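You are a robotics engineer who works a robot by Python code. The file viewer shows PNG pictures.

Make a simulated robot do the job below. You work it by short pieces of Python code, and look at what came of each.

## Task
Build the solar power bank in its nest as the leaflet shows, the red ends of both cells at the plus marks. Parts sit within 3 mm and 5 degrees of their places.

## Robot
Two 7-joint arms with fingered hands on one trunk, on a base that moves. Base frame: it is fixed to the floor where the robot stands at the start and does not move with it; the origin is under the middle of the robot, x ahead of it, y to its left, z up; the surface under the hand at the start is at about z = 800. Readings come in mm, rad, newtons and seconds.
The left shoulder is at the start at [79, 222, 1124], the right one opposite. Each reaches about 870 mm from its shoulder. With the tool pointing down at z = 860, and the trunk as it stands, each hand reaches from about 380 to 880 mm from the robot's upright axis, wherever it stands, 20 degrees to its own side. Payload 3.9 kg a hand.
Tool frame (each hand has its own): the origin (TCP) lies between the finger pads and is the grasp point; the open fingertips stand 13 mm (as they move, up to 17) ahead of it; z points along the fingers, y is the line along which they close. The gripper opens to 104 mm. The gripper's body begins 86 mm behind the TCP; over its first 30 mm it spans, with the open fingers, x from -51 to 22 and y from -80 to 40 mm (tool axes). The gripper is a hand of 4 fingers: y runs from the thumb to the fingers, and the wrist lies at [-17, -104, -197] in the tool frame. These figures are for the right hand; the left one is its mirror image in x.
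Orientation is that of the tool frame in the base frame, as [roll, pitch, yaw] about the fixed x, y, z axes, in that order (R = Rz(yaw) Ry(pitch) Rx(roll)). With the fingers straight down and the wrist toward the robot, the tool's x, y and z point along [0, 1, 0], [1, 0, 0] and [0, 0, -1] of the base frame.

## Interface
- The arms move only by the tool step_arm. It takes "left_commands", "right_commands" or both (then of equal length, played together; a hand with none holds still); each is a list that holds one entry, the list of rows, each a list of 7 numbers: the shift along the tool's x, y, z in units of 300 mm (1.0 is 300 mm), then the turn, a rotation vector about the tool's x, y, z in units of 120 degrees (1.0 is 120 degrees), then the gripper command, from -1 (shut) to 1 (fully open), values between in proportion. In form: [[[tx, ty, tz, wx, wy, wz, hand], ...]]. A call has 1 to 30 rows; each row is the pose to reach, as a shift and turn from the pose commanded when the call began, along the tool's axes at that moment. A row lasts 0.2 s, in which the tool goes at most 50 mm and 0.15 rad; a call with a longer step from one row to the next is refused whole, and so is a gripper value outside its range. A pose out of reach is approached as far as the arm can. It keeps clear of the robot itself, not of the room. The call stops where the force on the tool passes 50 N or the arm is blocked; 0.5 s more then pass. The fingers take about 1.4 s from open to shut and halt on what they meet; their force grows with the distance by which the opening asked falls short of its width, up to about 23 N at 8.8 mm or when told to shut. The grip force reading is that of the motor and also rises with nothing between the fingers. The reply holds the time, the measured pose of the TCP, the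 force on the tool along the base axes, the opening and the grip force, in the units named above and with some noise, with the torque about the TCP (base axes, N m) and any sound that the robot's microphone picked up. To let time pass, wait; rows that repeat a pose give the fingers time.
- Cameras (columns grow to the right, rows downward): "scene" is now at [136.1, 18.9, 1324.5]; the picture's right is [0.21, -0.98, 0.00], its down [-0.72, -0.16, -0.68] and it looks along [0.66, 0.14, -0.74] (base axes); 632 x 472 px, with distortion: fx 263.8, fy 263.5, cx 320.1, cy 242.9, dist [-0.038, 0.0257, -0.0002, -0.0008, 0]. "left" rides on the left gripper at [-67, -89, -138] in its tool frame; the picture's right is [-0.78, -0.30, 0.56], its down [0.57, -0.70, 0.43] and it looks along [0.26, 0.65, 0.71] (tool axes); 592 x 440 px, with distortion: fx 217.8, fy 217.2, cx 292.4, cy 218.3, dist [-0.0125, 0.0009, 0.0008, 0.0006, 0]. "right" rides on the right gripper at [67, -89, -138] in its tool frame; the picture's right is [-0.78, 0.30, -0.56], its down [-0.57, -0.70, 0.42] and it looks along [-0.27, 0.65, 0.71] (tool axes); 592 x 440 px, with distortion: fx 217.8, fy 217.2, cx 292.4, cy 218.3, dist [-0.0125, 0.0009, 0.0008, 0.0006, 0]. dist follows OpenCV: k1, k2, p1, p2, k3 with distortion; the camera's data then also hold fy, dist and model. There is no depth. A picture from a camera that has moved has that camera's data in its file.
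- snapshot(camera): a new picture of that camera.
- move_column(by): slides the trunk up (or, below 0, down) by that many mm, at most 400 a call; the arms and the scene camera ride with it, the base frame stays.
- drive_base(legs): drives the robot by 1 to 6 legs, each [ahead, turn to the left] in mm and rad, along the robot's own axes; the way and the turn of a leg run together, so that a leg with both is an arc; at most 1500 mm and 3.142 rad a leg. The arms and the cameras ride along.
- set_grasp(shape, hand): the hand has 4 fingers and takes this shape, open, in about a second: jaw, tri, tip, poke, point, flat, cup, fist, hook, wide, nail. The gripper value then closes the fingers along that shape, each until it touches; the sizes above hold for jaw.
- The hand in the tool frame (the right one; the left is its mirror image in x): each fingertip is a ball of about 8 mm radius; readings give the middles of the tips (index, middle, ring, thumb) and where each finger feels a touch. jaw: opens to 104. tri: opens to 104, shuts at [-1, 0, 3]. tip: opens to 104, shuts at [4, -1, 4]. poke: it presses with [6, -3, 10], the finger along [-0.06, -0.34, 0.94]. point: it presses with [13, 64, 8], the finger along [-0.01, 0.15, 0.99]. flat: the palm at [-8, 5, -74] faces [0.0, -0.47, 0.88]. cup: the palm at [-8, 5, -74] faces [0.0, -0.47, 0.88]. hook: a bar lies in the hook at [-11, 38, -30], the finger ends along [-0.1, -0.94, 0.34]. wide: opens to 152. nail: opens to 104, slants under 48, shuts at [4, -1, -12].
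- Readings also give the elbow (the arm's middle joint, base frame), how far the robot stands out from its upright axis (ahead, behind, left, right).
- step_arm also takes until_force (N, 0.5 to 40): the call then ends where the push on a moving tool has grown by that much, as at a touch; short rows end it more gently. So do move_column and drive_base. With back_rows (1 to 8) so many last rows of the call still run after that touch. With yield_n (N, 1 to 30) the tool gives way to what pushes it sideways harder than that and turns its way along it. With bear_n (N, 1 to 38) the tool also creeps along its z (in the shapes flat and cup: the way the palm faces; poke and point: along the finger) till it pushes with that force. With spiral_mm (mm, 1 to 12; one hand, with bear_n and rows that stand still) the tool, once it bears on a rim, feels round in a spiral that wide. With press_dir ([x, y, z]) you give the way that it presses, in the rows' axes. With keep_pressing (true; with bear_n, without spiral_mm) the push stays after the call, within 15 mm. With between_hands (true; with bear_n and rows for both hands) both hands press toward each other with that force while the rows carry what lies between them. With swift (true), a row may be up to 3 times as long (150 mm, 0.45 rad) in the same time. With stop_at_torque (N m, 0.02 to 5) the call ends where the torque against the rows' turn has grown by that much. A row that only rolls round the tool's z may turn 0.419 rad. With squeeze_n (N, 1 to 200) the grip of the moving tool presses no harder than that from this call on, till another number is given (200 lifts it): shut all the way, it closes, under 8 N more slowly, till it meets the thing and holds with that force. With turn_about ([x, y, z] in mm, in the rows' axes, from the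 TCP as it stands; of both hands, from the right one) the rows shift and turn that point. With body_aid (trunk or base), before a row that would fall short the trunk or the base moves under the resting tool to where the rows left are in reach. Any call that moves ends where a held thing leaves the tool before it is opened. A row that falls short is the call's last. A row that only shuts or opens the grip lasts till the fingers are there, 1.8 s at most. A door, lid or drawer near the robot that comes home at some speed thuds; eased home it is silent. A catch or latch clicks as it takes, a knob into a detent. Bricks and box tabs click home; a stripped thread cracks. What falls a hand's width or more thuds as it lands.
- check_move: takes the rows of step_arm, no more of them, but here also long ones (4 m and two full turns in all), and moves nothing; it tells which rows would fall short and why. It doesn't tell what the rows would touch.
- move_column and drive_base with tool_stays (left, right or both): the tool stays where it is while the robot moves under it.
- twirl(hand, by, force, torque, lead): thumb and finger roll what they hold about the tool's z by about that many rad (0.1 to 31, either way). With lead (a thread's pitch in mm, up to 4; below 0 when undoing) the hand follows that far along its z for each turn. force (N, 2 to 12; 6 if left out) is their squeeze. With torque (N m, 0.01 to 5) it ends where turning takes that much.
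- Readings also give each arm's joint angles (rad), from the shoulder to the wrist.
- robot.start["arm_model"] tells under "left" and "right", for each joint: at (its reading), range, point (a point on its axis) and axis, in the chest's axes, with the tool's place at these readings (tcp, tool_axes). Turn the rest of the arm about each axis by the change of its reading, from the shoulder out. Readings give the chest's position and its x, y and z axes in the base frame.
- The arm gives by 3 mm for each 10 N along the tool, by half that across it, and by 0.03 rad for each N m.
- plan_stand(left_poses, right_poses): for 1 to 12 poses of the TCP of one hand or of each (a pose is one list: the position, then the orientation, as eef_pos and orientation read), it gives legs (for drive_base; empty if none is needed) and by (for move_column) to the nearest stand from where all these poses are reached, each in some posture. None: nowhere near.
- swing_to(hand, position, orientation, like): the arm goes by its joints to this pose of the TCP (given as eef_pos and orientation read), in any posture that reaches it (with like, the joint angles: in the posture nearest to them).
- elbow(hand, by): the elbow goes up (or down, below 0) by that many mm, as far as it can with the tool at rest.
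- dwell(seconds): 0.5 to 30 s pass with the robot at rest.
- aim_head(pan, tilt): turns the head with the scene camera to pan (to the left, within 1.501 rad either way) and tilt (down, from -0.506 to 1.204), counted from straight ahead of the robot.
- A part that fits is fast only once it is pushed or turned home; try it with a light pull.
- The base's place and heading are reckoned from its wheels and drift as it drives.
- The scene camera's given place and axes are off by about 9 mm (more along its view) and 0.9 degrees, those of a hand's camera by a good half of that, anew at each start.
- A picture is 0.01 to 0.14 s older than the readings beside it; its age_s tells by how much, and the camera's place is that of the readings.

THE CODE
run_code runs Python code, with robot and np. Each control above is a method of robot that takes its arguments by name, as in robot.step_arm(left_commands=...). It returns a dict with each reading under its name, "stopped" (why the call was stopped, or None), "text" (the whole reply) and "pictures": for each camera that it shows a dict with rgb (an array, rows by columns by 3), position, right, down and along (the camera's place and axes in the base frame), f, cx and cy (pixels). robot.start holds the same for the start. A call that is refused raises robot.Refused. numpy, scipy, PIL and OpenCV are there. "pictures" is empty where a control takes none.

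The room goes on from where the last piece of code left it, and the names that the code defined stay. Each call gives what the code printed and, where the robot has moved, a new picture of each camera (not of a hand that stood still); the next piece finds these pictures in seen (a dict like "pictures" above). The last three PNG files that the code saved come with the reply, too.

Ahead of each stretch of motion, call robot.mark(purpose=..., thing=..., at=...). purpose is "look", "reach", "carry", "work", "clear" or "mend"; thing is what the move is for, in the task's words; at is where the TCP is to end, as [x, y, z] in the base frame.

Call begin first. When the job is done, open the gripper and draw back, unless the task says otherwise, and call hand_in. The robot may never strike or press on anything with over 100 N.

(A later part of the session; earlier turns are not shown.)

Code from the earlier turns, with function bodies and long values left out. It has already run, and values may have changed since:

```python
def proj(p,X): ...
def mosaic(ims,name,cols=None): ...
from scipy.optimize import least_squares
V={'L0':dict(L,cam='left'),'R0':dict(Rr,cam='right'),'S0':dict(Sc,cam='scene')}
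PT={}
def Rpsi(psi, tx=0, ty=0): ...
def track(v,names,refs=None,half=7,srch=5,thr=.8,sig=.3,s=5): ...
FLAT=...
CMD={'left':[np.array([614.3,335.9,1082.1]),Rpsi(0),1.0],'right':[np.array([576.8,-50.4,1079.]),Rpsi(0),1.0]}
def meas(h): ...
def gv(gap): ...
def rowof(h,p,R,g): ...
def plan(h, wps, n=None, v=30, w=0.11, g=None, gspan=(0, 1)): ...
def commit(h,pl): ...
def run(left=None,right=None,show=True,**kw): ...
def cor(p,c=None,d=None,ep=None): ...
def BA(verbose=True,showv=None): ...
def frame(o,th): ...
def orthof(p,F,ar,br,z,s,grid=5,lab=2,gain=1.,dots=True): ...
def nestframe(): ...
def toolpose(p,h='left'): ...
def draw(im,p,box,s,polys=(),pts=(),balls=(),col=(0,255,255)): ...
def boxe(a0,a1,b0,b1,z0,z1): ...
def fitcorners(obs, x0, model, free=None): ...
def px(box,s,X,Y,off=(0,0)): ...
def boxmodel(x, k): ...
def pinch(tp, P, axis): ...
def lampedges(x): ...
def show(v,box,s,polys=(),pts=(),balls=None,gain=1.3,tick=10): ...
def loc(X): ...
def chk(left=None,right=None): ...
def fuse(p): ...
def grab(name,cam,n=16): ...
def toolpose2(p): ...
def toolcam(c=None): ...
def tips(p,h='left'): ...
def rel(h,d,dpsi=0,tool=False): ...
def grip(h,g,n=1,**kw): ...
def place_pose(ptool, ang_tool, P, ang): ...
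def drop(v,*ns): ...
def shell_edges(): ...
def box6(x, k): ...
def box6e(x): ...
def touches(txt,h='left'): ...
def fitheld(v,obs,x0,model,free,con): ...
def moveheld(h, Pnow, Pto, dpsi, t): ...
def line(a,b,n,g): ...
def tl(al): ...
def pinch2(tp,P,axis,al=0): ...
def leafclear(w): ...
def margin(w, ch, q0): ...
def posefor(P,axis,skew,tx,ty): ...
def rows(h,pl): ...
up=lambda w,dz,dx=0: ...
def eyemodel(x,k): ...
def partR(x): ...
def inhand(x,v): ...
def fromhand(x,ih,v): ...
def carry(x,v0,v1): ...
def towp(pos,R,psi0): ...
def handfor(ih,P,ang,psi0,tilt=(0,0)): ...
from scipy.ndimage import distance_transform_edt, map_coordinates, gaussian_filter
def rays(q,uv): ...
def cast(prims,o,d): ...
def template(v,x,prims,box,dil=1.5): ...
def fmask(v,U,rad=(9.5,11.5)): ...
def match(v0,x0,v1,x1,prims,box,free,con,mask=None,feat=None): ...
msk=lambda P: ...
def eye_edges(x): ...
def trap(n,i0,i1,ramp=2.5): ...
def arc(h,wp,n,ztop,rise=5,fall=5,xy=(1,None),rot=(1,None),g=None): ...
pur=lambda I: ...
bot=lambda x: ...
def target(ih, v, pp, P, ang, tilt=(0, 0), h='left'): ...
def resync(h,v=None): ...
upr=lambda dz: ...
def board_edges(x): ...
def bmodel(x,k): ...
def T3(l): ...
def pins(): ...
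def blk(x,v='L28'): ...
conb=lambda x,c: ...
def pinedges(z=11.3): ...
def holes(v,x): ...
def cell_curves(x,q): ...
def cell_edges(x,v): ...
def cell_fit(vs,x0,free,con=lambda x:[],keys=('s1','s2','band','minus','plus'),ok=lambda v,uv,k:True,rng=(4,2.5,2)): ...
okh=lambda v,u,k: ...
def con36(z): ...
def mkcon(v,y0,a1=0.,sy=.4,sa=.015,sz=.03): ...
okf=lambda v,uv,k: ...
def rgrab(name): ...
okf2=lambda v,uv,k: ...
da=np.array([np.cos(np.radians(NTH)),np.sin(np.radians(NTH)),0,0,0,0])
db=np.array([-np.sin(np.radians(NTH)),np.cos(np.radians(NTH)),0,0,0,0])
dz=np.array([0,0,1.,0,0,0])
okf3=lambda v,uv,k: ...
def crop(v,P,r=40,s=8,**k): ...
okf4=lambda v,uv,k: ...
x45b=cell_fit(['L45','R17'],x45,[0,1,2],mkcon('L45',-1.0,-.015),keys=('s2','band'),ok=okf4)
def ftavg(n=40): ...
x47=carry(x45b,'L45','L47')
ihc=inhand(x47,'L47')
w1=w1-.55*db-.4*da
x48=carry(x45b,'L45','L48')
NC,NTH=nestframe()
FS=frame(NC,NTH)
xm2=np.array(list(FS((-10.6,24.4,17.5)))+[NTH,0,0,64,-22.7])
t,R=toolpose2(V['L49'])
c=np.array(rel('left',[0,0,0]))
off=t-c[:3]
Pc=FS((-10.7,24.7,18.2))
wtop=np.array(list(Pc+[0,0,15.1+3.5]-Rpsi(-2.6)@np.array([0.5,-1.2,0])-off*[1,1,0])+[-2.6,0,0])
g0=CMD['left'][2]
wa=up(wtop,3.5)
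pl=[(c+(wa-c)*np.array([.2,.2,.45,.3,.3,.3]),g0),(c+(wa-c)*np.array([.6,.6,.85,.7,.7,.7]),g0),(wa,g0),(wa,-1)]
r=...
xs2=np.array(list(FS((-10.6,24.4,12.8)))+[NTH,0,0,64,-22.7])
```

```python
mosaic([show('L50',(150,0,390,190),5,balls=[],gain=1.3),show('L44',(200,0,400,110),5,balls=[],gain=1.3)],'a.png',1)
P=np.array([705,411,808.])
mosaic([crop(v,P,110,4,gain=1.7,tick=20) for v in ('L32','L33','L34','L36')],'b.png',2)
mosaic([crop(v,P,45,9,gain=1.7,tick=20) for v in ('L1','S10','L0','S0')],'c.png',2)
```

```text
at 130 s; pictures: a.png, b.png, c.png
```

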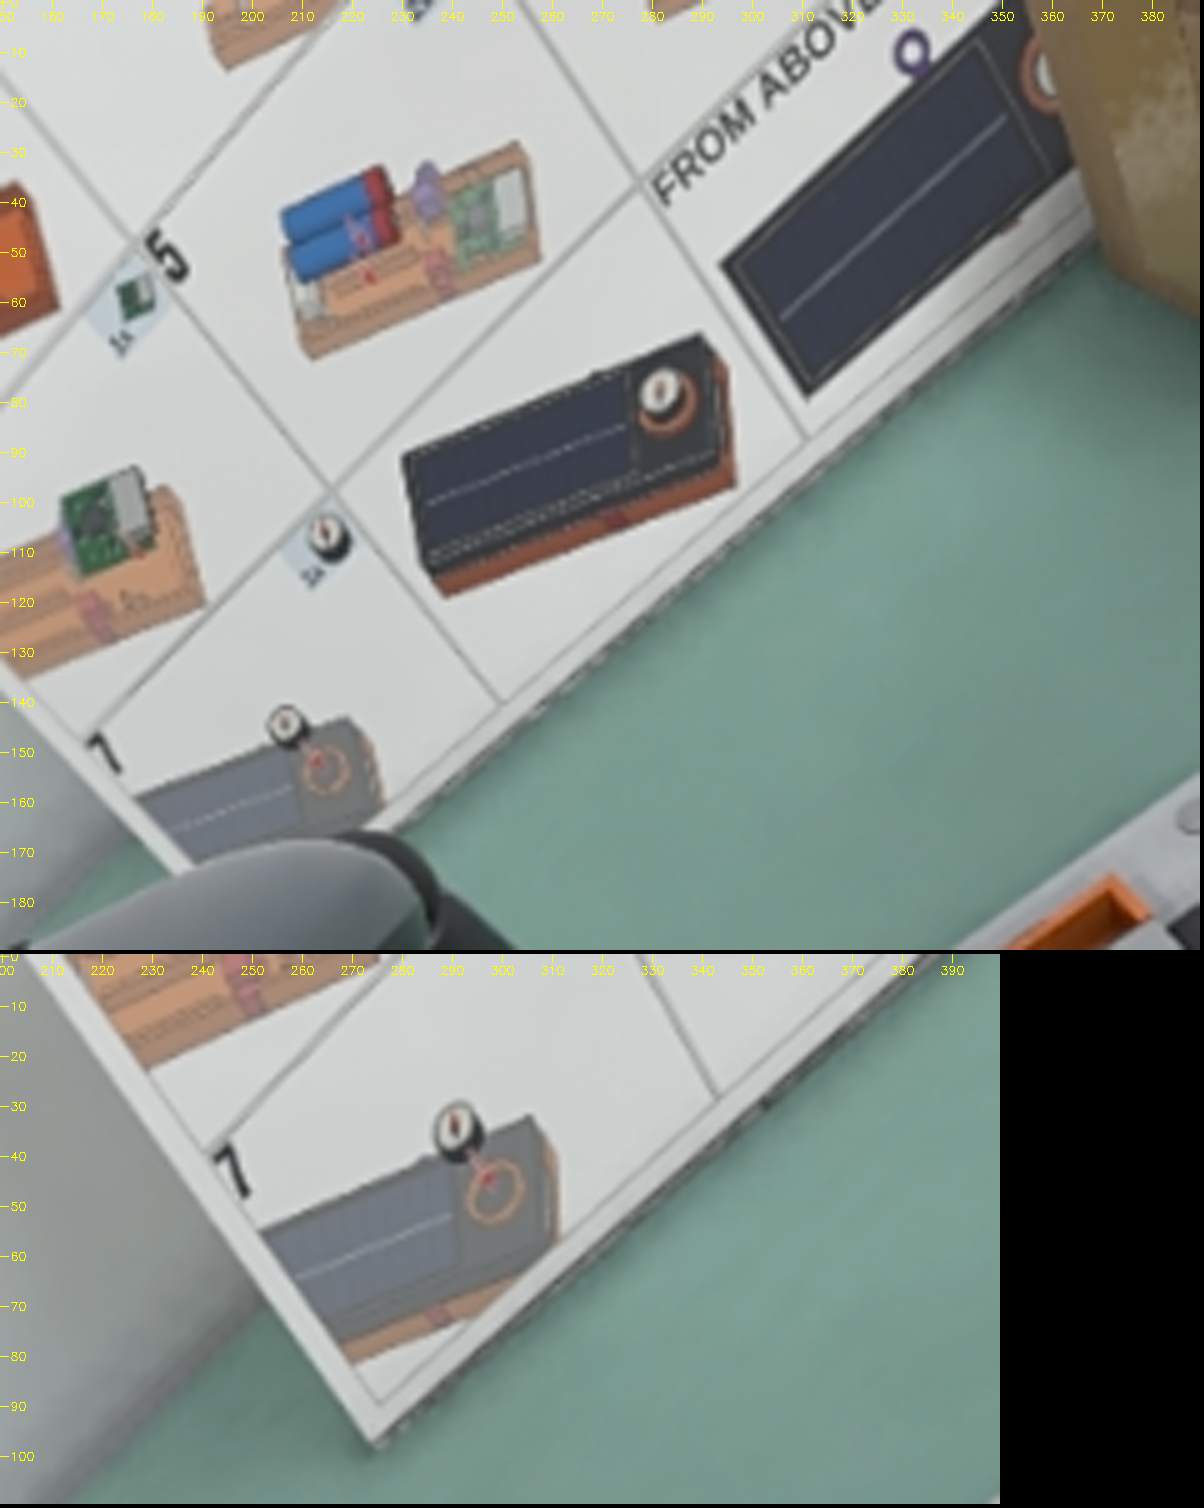

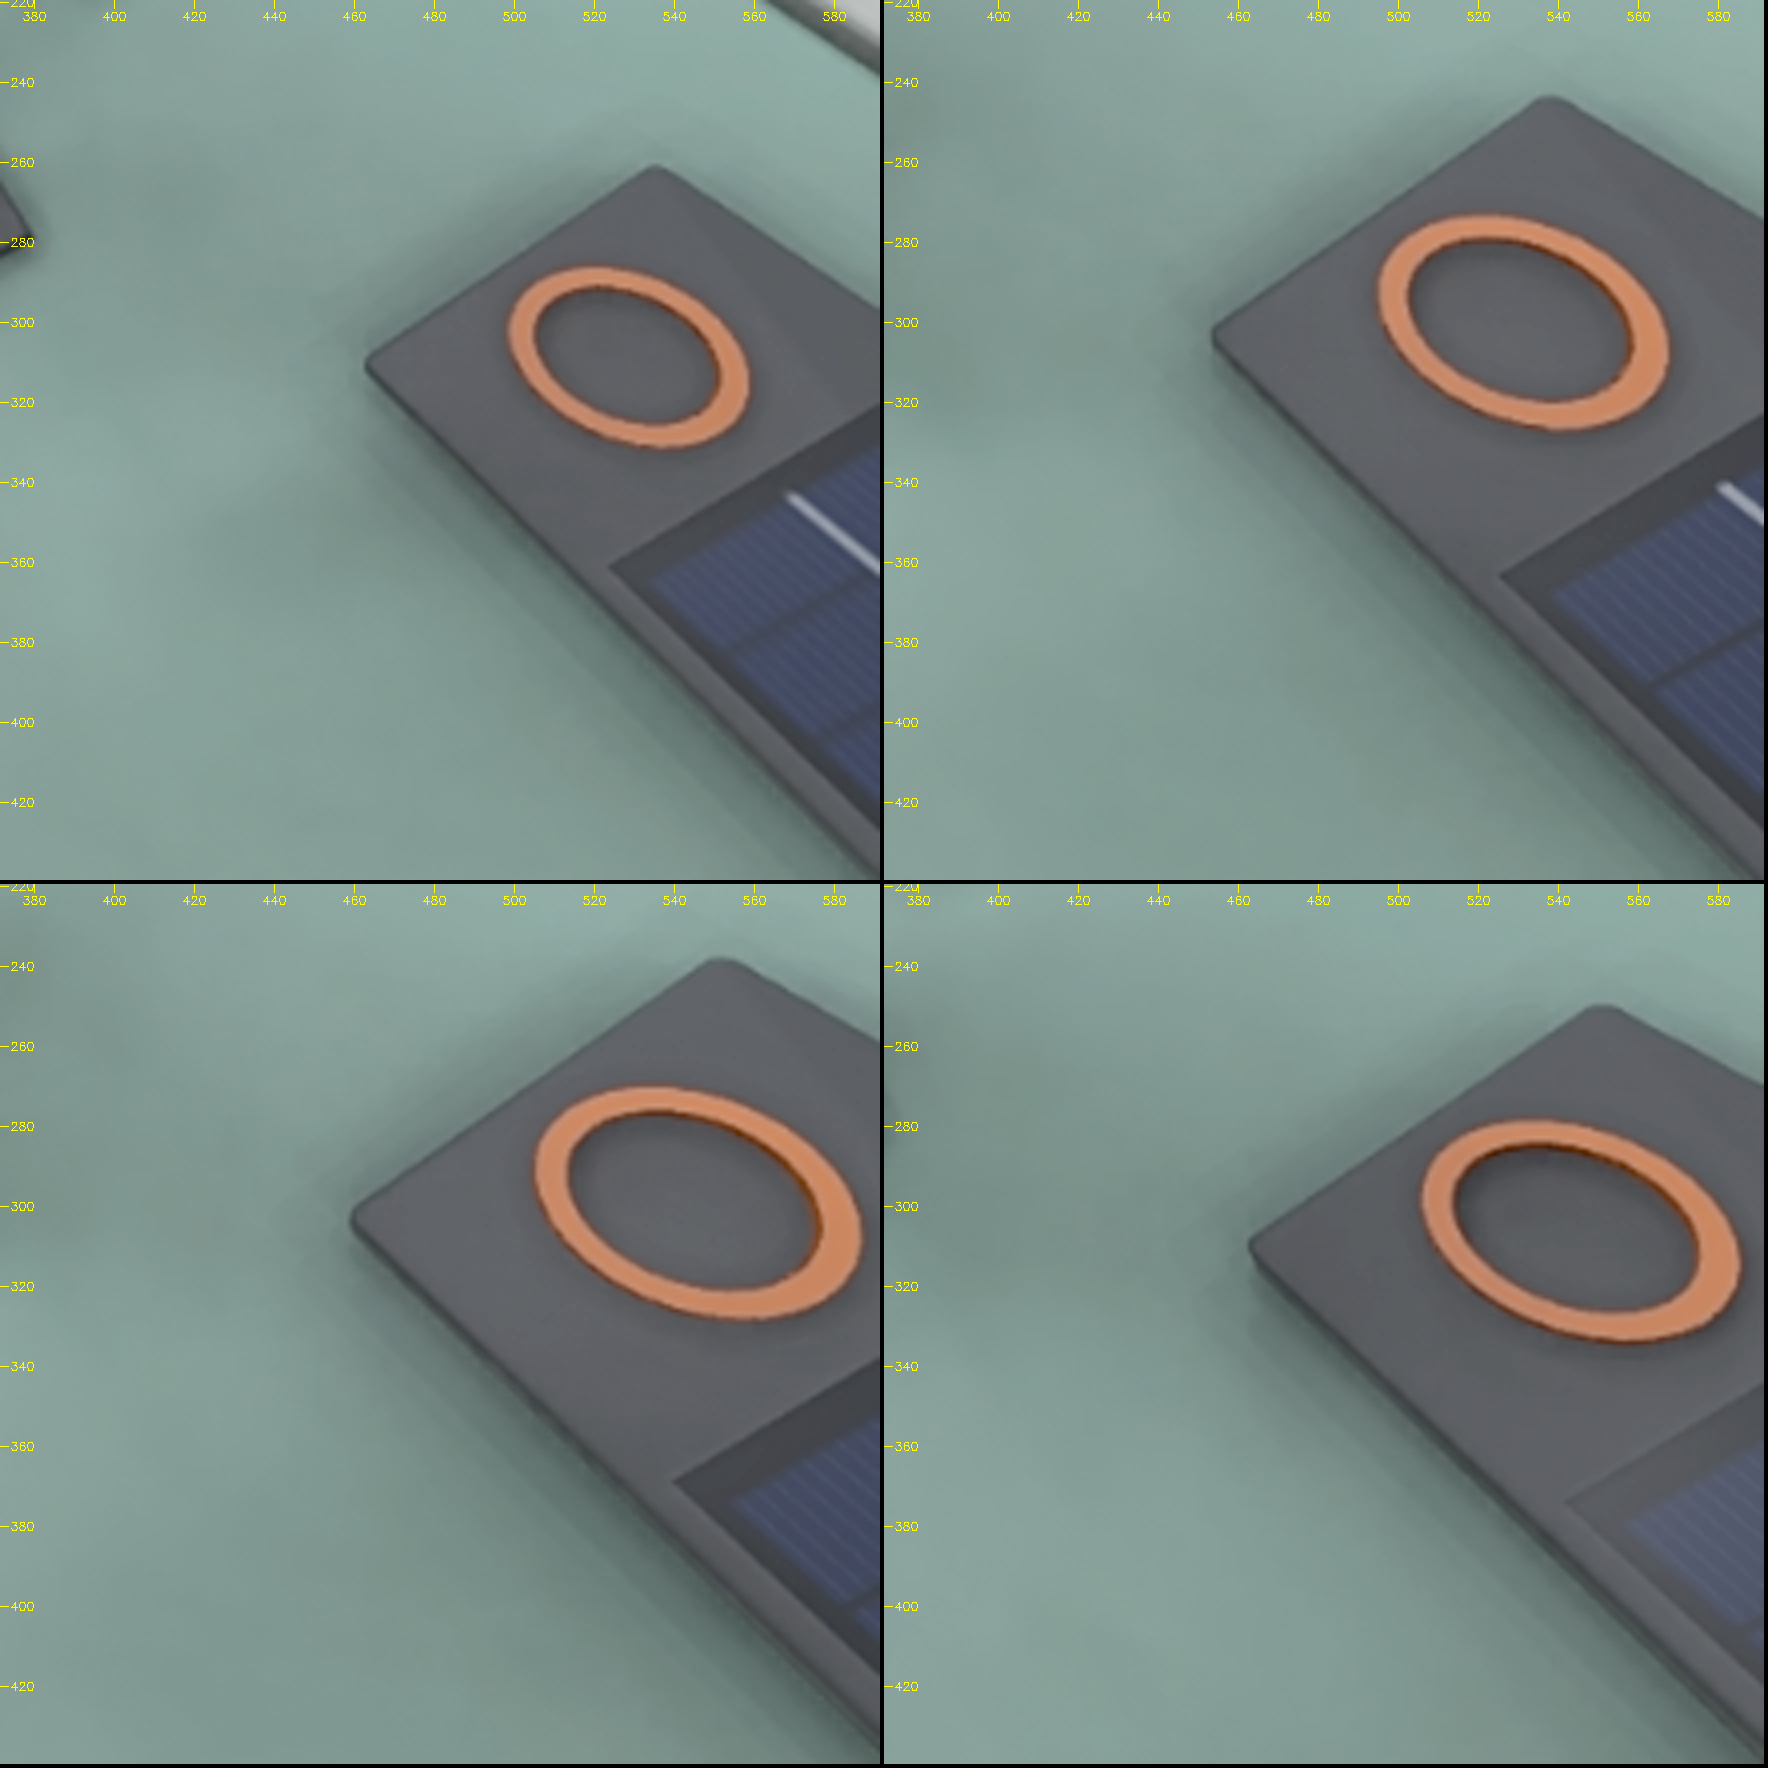

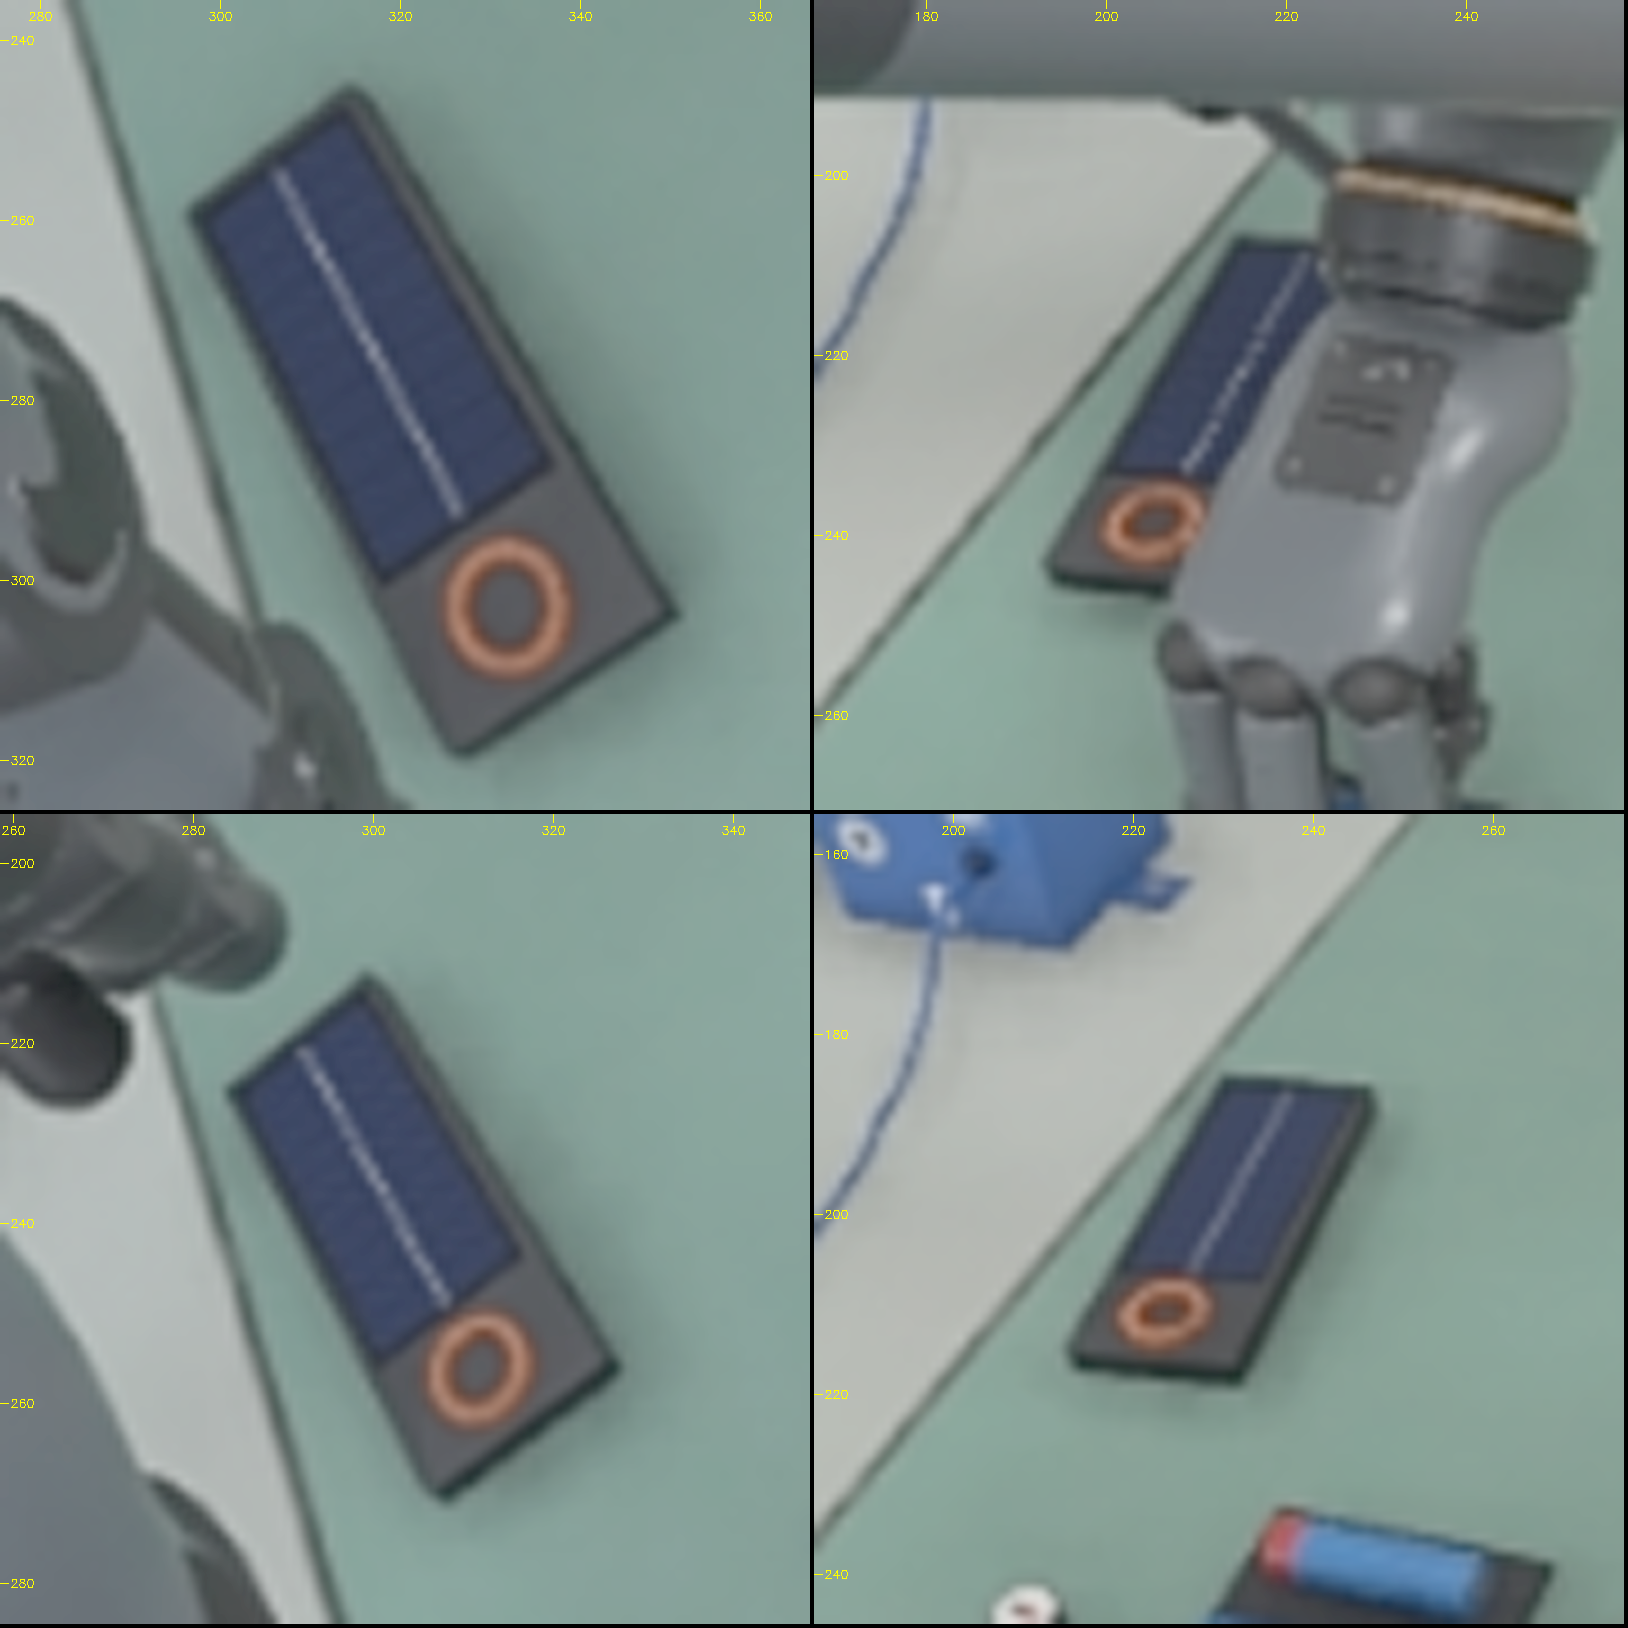

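```python
print(PT['ring'],PT['lidA'],PT['lidB'],PT['comp'])
for v in V:
    q=cor(V[v]); out=[]
    for P in ([640,403,810],[705,411,810],[775,419,810]):
        d=np.array(P)-q['position']; u=proj(q,np.array(P,float)); H,W=V[v]['rgb'].shape[:2]
        out.append(bool(d@q['along']>0.35*np.linalg.norm(d) and 0<u[0]<W and 0<u[1]<H))
    if any(out): print(v,out,np.round(q['position']),np.round(proj(q,np.array([705,411,810.]))),end=' | ')
```

```text
[653.01733289 405.69811566 815.85569915] [778.02667284 419.02020982 810.79021933] [676.05162609 408.27209187 812.68966061] [528.48692062 391.41001099 809.73379027]
L0 [True, True, True] [ 411.  266. 1225.] [304. 240.] | R0 [True, True, True] [ 377.   14. 1215.] [62. 65.] | S0 [True, True, True] [ 142.   17. 1324.] [230. 201.] | L1 [True, True, True] [ 521.  267. 1225.] [321. 281.] | R1 [False, False, True] [ 487.   15. 1216.] [-9. 82.] | S1 [True, True, True] [ 252.   17. 1325.] [213. 226.] | L2 [True, True, True] [ 450.  180. 1033.] [195. 295.] | S2 [True, True, True] [ 252.   17. 1324.] [213. 225.] | L3 [True, True, True] [520. 100. 965.] [232. 150.] | L4 [True, True, True] [661. 111. 965.] [297. 111.] | L5 [True, True, True] [661. 113. 944.] [288.  99.] | L6 [True, True, True] [460.  46. 975.] [152. 247.] | L7 [True, True, True] [466.  42. 968.] [152. 240.] | L8 [True, True, True] [466.  43. 963.] [149. 239.] | L9 [True, True, True] [466.  43. 980.] [159. 242.] | S3 [True, True, True] [ 252.   17. 1323.] [213. 225.] | L18 [True, True, False] [663. -42. 951.] [369.  27.] | L19 [True, True, False] [665. -43. 943.] [377.  24.] | S5 [True, True, True] [ 252.   17. 1323.] [213. 225.] | L20 [True, True, False] [666. -36. 947.] [370.   9.] | L21 [True, False, False] [667. -30. 947.] [367.  -3.] | L22 [True, False, False] [667. -31.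 947.] [367.  -3.] | L23 [True, True, False] [666. -31. 964.] [372.  10.] | S7 [True, True, True] [ 252.   17. 1323.] [213. 225.] | L32 [True, False, False] [ 656.  358. 1016.] [639. 402.] | L33 [True, False, False] [659. 363. 980.] [674. 415.] | L34 [True, False, False] [656. 361. 969.] [711. 431.] | L35 [True, False, False] [681. 360. 949.] [779. 446.] | S10 [True, True, True] [ 252.   17. 1327.] [213. 226.] | L36 [True, False, False] [679. 360. 974.] [726. 443.] | L37 [True, True, True] [443.  15. 980.] [141. 307.] | L38 [True, True, True] [445.  17. 977.] [135. 308.] | L39 [True, True, True] [443.  18. 970.] [131. 309.] | L40 [True, True, True] [443.  18. 971.] [131. 309.] | L41 [True, True, True] [457.  15. 983.] [127. 302.] | L42 [True, True, True] [ 458.   15. 1043.] [159. 306.] | L43 [True, True, True] [423. 233. 987.] [211. 212.] | L44 [True, True, True] [427. 232. 965.] [199. 207.] | L45 [True, True, True] [410.  18. 974.] [151. 297.] | L46 [True, True, True] [410.  17. 964.] [146. 295.] | L47 [True, True, True] [411.  18. 964.] [146. 295.] | L48 [True, True, True] [419.  18. 971.] [140. 292.] | L49 [True, True, True] [418.  18. 971.] [141. 292.] | L50 [True, True, True] [435.  16. 984.] [130. 291.] | def frame(o,th): 
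at 130 s; pictures: none, as the robot has not moved
```

```python
def efit(vs,x0,curves,free,con=lambda x:[],ok=lambda v,uv,k:True,rng=(4,2.5,2),verbose=True,thr=4,sig=lambda v,k:.5):
    # curves(x,q)-> {key:(pts Nx3, inside pts Nx3, feat)}; feat(I) is high inside
    x=np.array(x0,float); cache={}
    for rg in rng:
        M=[]
        for v in vs:
            q=cor(V[v])
            if v not in cache: cache[v]=(gaussian_filter(V[v]['rgb'].astype(float),(.4,.4,0)),{})
            I,FC=cache[v]
            for k,(P,Pin,feat) in curves(x,q).items():
                if feat not in FC: FC[feat]=FEAT[feat](I)
                F_=FC[feat]; U=proj(q,P); Ui=proj(q,Pin); T=np.gradient(U,axis=0); N=np.c_[T[:,1],-T[:,0]]; N/=np.linalg.norm(N,axis=1)[:,None]+1e-9
                for i,(u,n) in enumerate(zip(U,N)):
                    if u.min()<6 or u[0]>I.shape[1]-6 or u[1]>I.shape[0]-6 or not ok(v,u,k): continue
                    if n@(u-Ui[i])<0: n=-n
                    s=np.arange(-rg-2,rg+2.01,.1); pr=map_coordinates(F_,(u+s[:,None]*n).T[::-1],order=1)
                    d=-np.gradient(gaussian_filter(pr,5),s); j=20+d[20:-20].argmax()
                    if j in(20,len(s)-21) or pr[j-15]-pr[j+15]<thr: continue
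                    M.append((v,k,i,u+s[j]*n,n))
        G={}
        for j,m in enumerate(M): G.setdefault((m[0],m[1]),[]).append(j)
        MI=np.array([m[2] for m in M]); MU=np.array([m[3] for m in M]); MN=np.array([m[4] for m in M]); Q={v:cor(V[v]) for v in vs}
        def f(y):
            z=x.copy(); z[free]=y; res=np.zeros(len(M)); C={v:curves(z,Q[v]) for v in vs}
            for (v,k),js in G.items(): res[js]=((proj(Q[v],C[v][k][0][MI[js]])-MU[js])*MN[js]).sum(1)/sig(v,k)
            return np.concatenate([res,con(z)])
        s=least_squares(f,x[free],loss='soft_l1'); x[free]=s.x
    if verbose: print('efit',np.round(x,2).tolist(),'\n  ',' '.join('%s.%s:%d/%.1f'%(v,k,len(js),np.mean(s.fun[js])*sig(v,k)) for (v,k),js in G.items()))
    return x
FEAT=dict(orange=lambda I:I[...,0]-I[...,2],dark=lambda I:-I[...,1],light=lambda I:I.mean(-1),darkR=lambda I:-I[...,0],lum=lambda I:I.mean(-1))
# lid x: cx,cy,cz(top),yaw,ta,tb, 6 W/2, 7 L/2, 8 ring b, 9 Ro, 10 Ri, 11 hr, 12 H, 13 panel a, 14 panel b0, 15 panel b1, 16 panel h
def lid_curves(x,q):
    Rp=partR(x); o=Rp.T@(q['position']-x[:3]); W,L,rb,Ro,Ri,hr,H,pa,pb0,pb1,ph=x[6:17]; C={}
    t=np.linspace(-1,1,25); t2=np.linspace(-1,1,11); E=lambda a,b,z:np.c_[np.broadcast_arrays(a,b,z)[0],np.broadcast_arrays(a,b,z)[1],np.broadcast_arrays(a,b,z)[2]]
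    for s,nm in((1,'+'),(-1,'-')):
        z=-H if s*o[0]>W else 0.; C['a'+nm]=(E(s*W,t*(L-5),z),E(s*(W-2),t*(L-5),z),'dark')
        z=-H if s*o[1]>L else 0.; C['b'+nm]=(E(t2*(W-5),s*L,z),E(t2*(W-5),s*(L-2),z),'dark')
    an=np.linspace(0,2*np.pi,37)[:-1]; ring=lambda r,z:E(r*np.cos(an),rb+r*np.sin(an),z)
    face=(o[0]*np.cos(an)+(o[1]-rb)*np.sin(an))>Ro
    zo=np.where(face,0,hr); C['ro']=(ring(Ro,zo),ring(Ro-1,zo),'orange')
    zi=np.where((o[0]*np.cos(an)+(o[1]-rb)*np.sin(an))<Ri,0,hr); C['ri']=(ring(Ri,zi),ring(Ri+1,zi),'orange')
    return {k:(x[:3]+P@Rp.T,x[:3]+Pi@Rp.T,f) for k,(P,Pi,f) in C.items()}
def lid_edges(x):
    W,L,rb,Ro,Ri,hr,H,pa,pb0,pb1,ph=x[6:17]; an=np.linspace(0,2*np.pi,49)
    E=boxe(-W,W,-L,L,-H,0)+[np.c_[r*np.cos(an),rb+r*np.sin(an),0*an+z] for r,z in((Ro,hr),(Ri,hr))]+[[(0,pb0+3,ph),(0,pb1-3,ph)]]+[boxe(-pa,pa,pb0,pb1,0,ph)[0]]
    return [x[:3]+np.array(e,float)@partR(x).T for e in E]
xl0=np.array([704,411.3,811,6.3-90,0,0,29,75,-52,15,11.5,4,10,26,-33,73,.5])
mosaic([crop(v,np.array([705,411,808.]),r,s,gain=1.7,tick=20,polys=lid_edges(xl0)) for v,r,s in (('L32',110,4),('L36',110,4),('L1',45,9),('S1',30,14))],'b.png',2)
```

```text
at 130 s; pictures: b.png
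```

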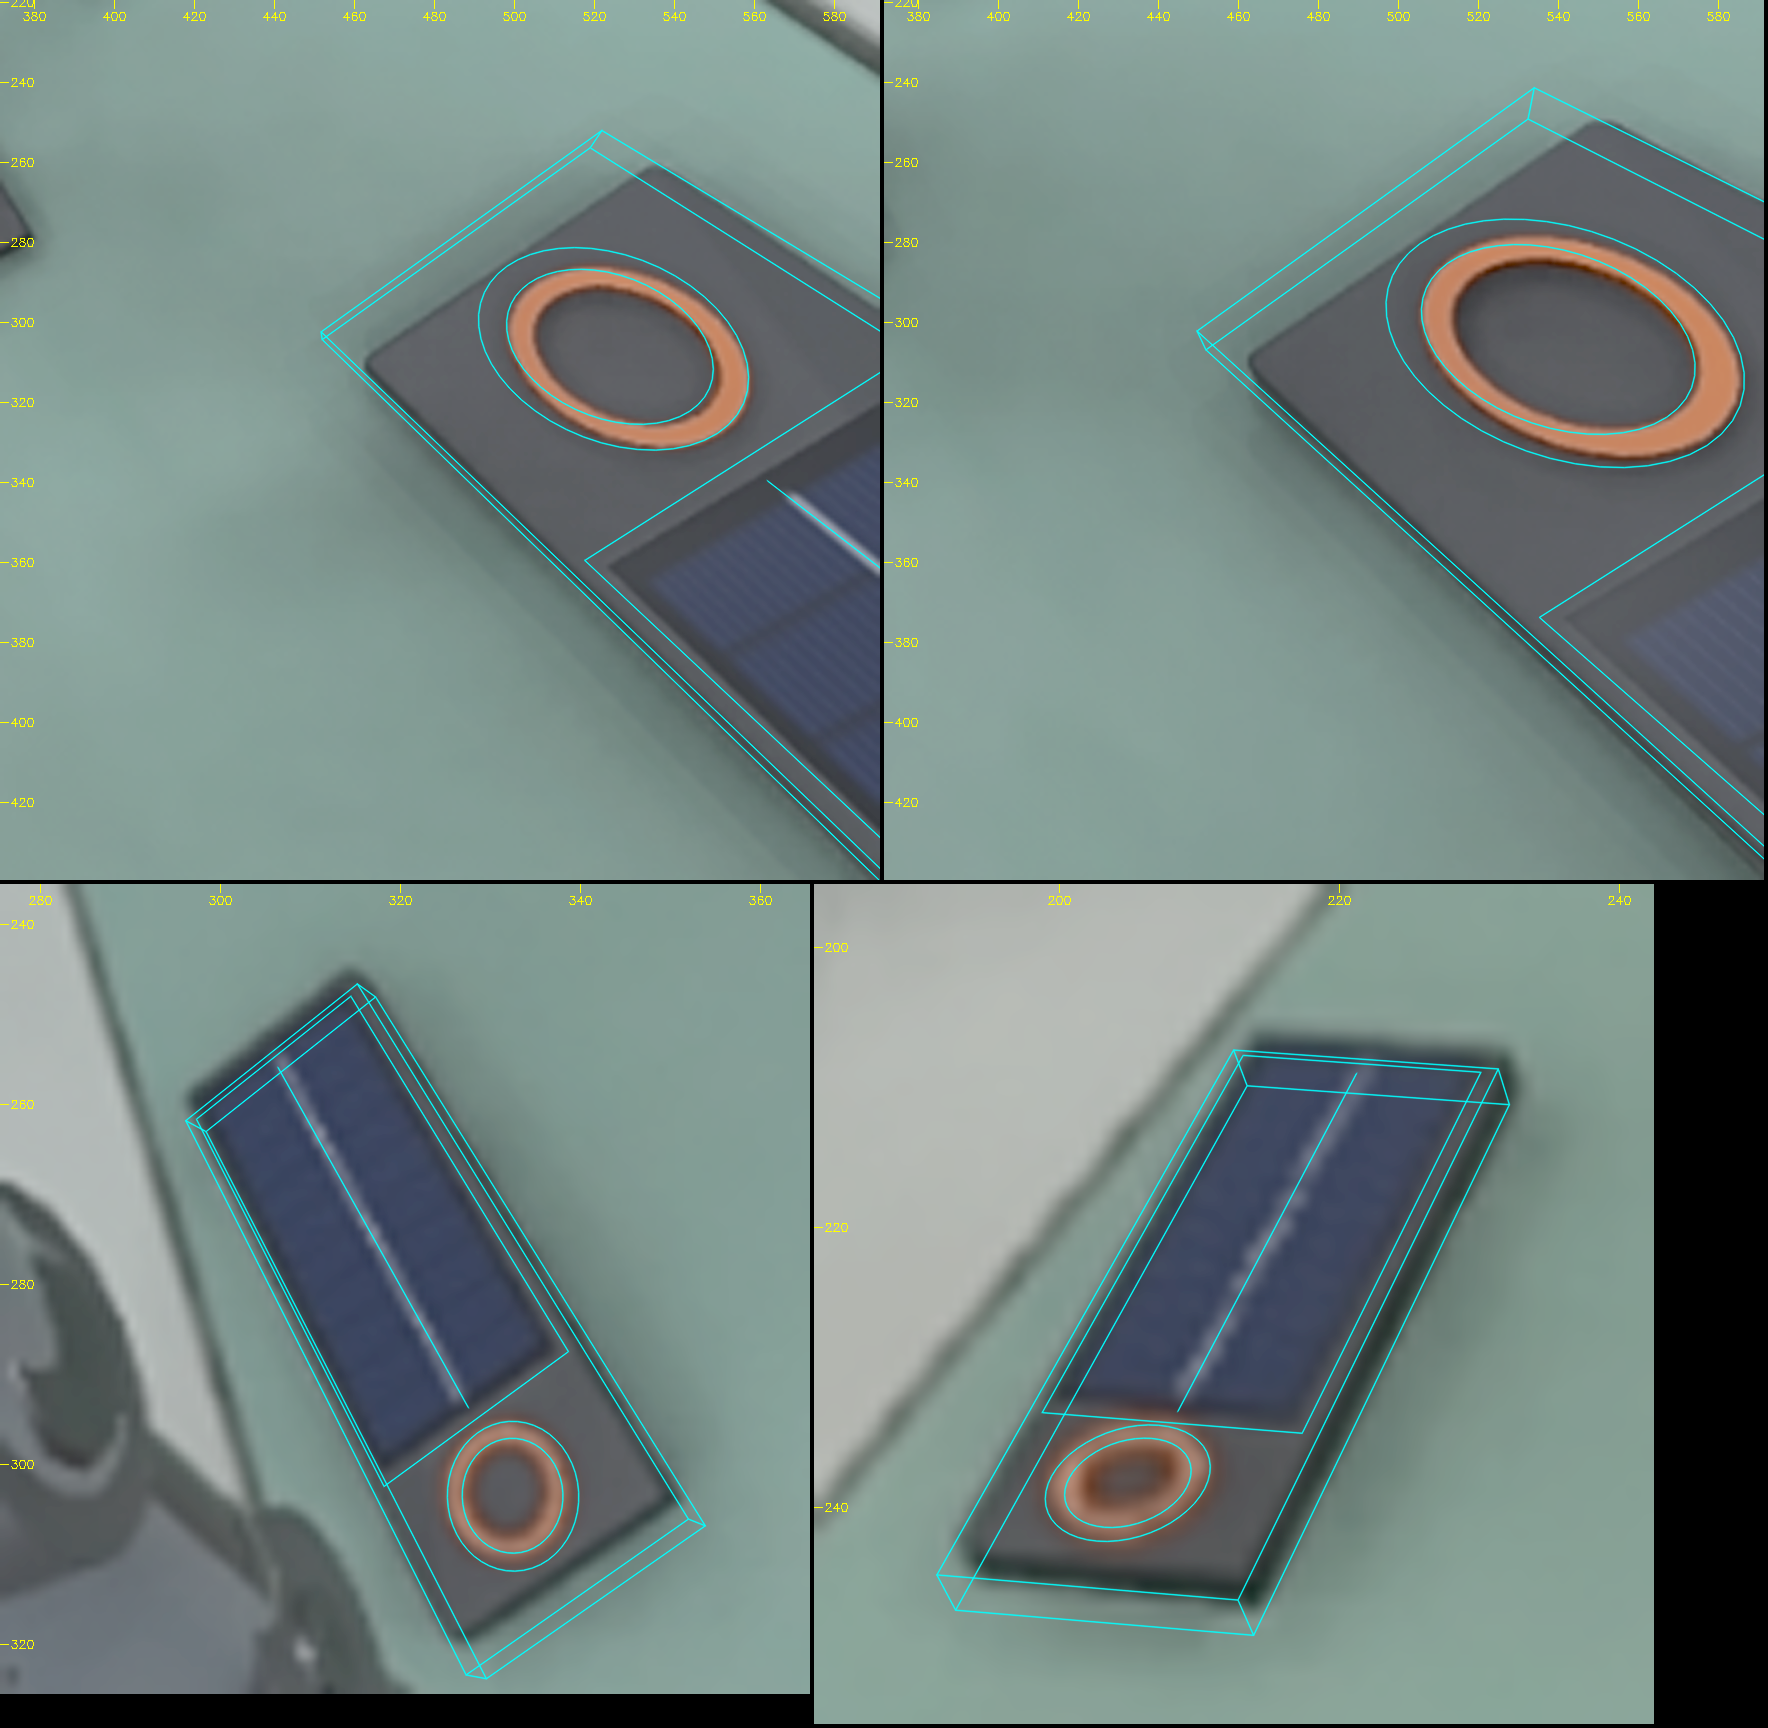

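```python
xl0=np.array([709.5,411.7,811,6.3-90,0,0,28.7,75,-56,13.5,10.8,4,10,25,-36,72,.5])
vs=['L32','L33','L34','L36','L1','L0','S1']
xl=efit(vs,xl0,lid_curves,[0,1,2,3,6,7,8,9,10,11,12],con=lambda z:[(z[2]-z[12]-801)/1.5],rng=(5,3,2,2),thr=8)
mosaic([crop(v,np.array([705,411,808.]),r,s,gain=1.7,tick=20,polys=lid_edges(xl)) for v,r,s in (('L32',110,4),('L36',110,4),('L1',45,9),('S1',30,14))],'b.png',2)
```

```text
efit [709.35, 410.85, 814.65, -84.92, 0.0, 0.0, 27.99, 72.88, -55.36, 12.63, 10.26, 3.56, 14.91, 25.0, -36.0, 72.0, 0.5] 
   L32.a+:12/-0.2 L32.a-:4/0.2 L32.b-:11/-0.0 L32.ro:36/-0.1 L32.ri:36/0.0 L33.a+:11/-0.7 L33.a-:3/0.9 L33.b-:11/0.4 L33.ro:36/0.1 L33.ri:36/0.1 L34.a+:10/0.2 L34.a-:2/-0.0 L34.b-:11/-0.2 L34.ro:34/0.1 L34.ri:36/0.2 L36.a+:10/-0.1 L36.a-:2/0.4 L36.b-:11/-0.1 L36.ro:36/0.2 L36.ri:36/0.2 L1.a+:25/-0.0 L1.b+:11/-0.2 L1.a-:25/0.0 L1.b-:11/-0.2 L1.ro:36/-0.6 L1.ri:36/-0.8 L0.a+:25/0.0 L0.b+:11/0.1 L0.a-:25/0.0 L0.b-:11/0.0 L0.ro:36/-0.7 L0.ri:36/-0.9 S1.a+:25/0.1 S1.b+:11/0.1 S1.a-:25/0.5 S1.b-:11/0.2 S1.ro:36/-0.6 S1.ri:35/-0.9
at 130 s; pictures: b.png
```

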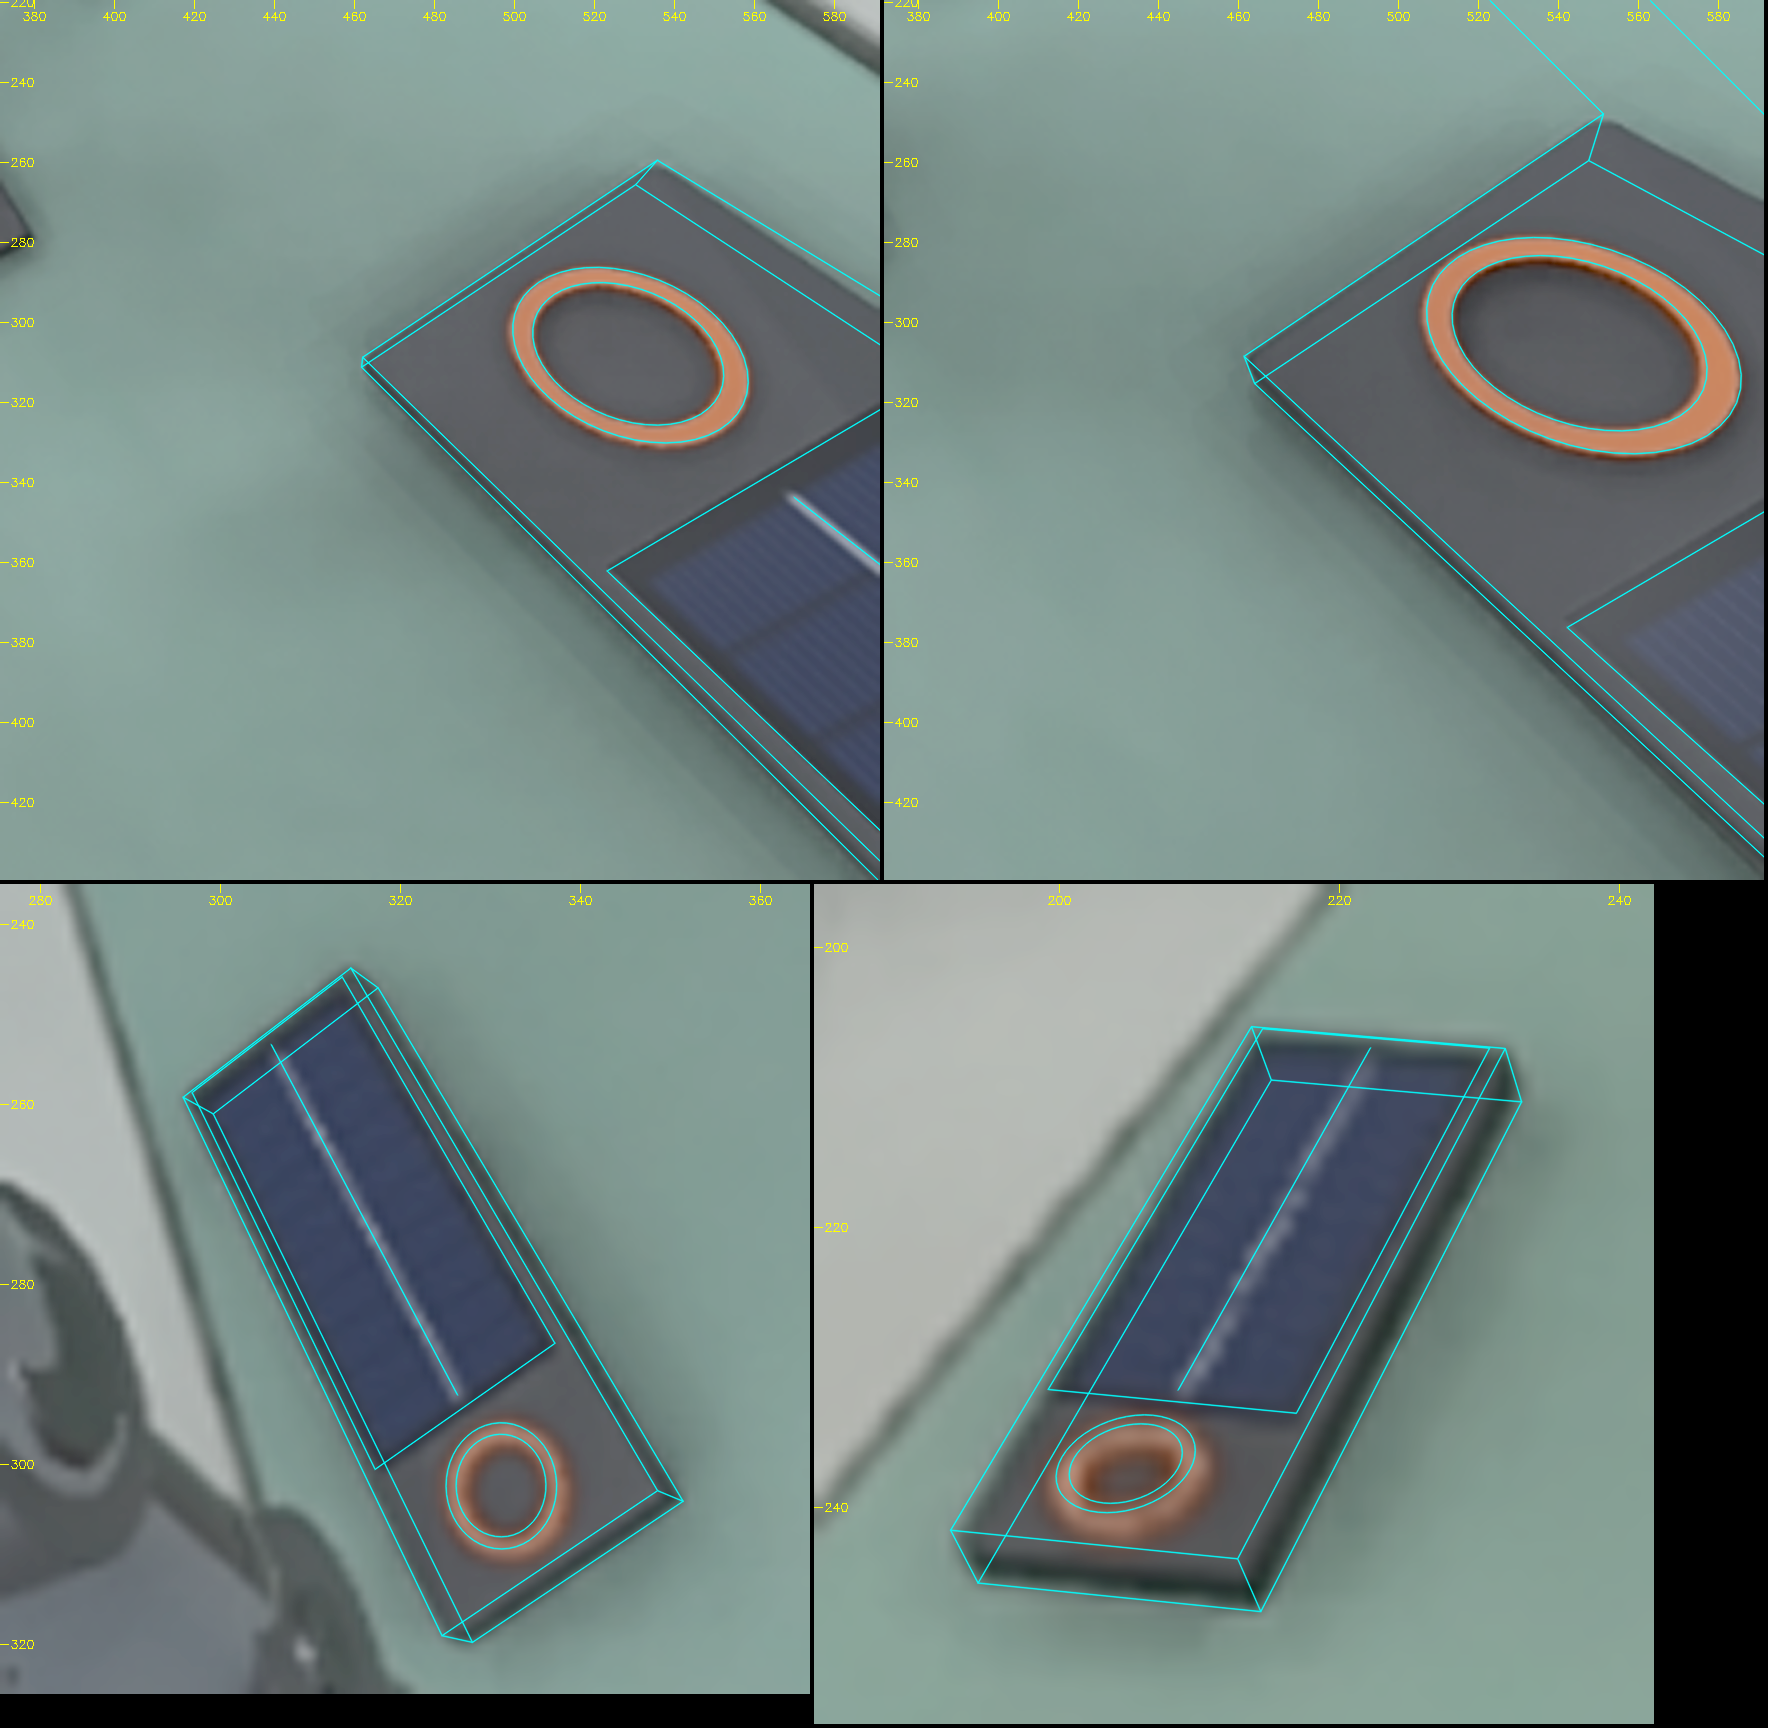

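```python
P=np.array([709,411,808.])
mosaic([crop(v,P,50,8,gain=1.7,tick=10) for v in ('L3','L4','L5','L19','L23','L2')],'b.png',2)
mosaic([crop(v,P,45,9,gain=1.7,tick=10) for v in ('L6','L8','L9','L42')],'c.png',2)
```

```text
at 130 s; pictures: c.png
```

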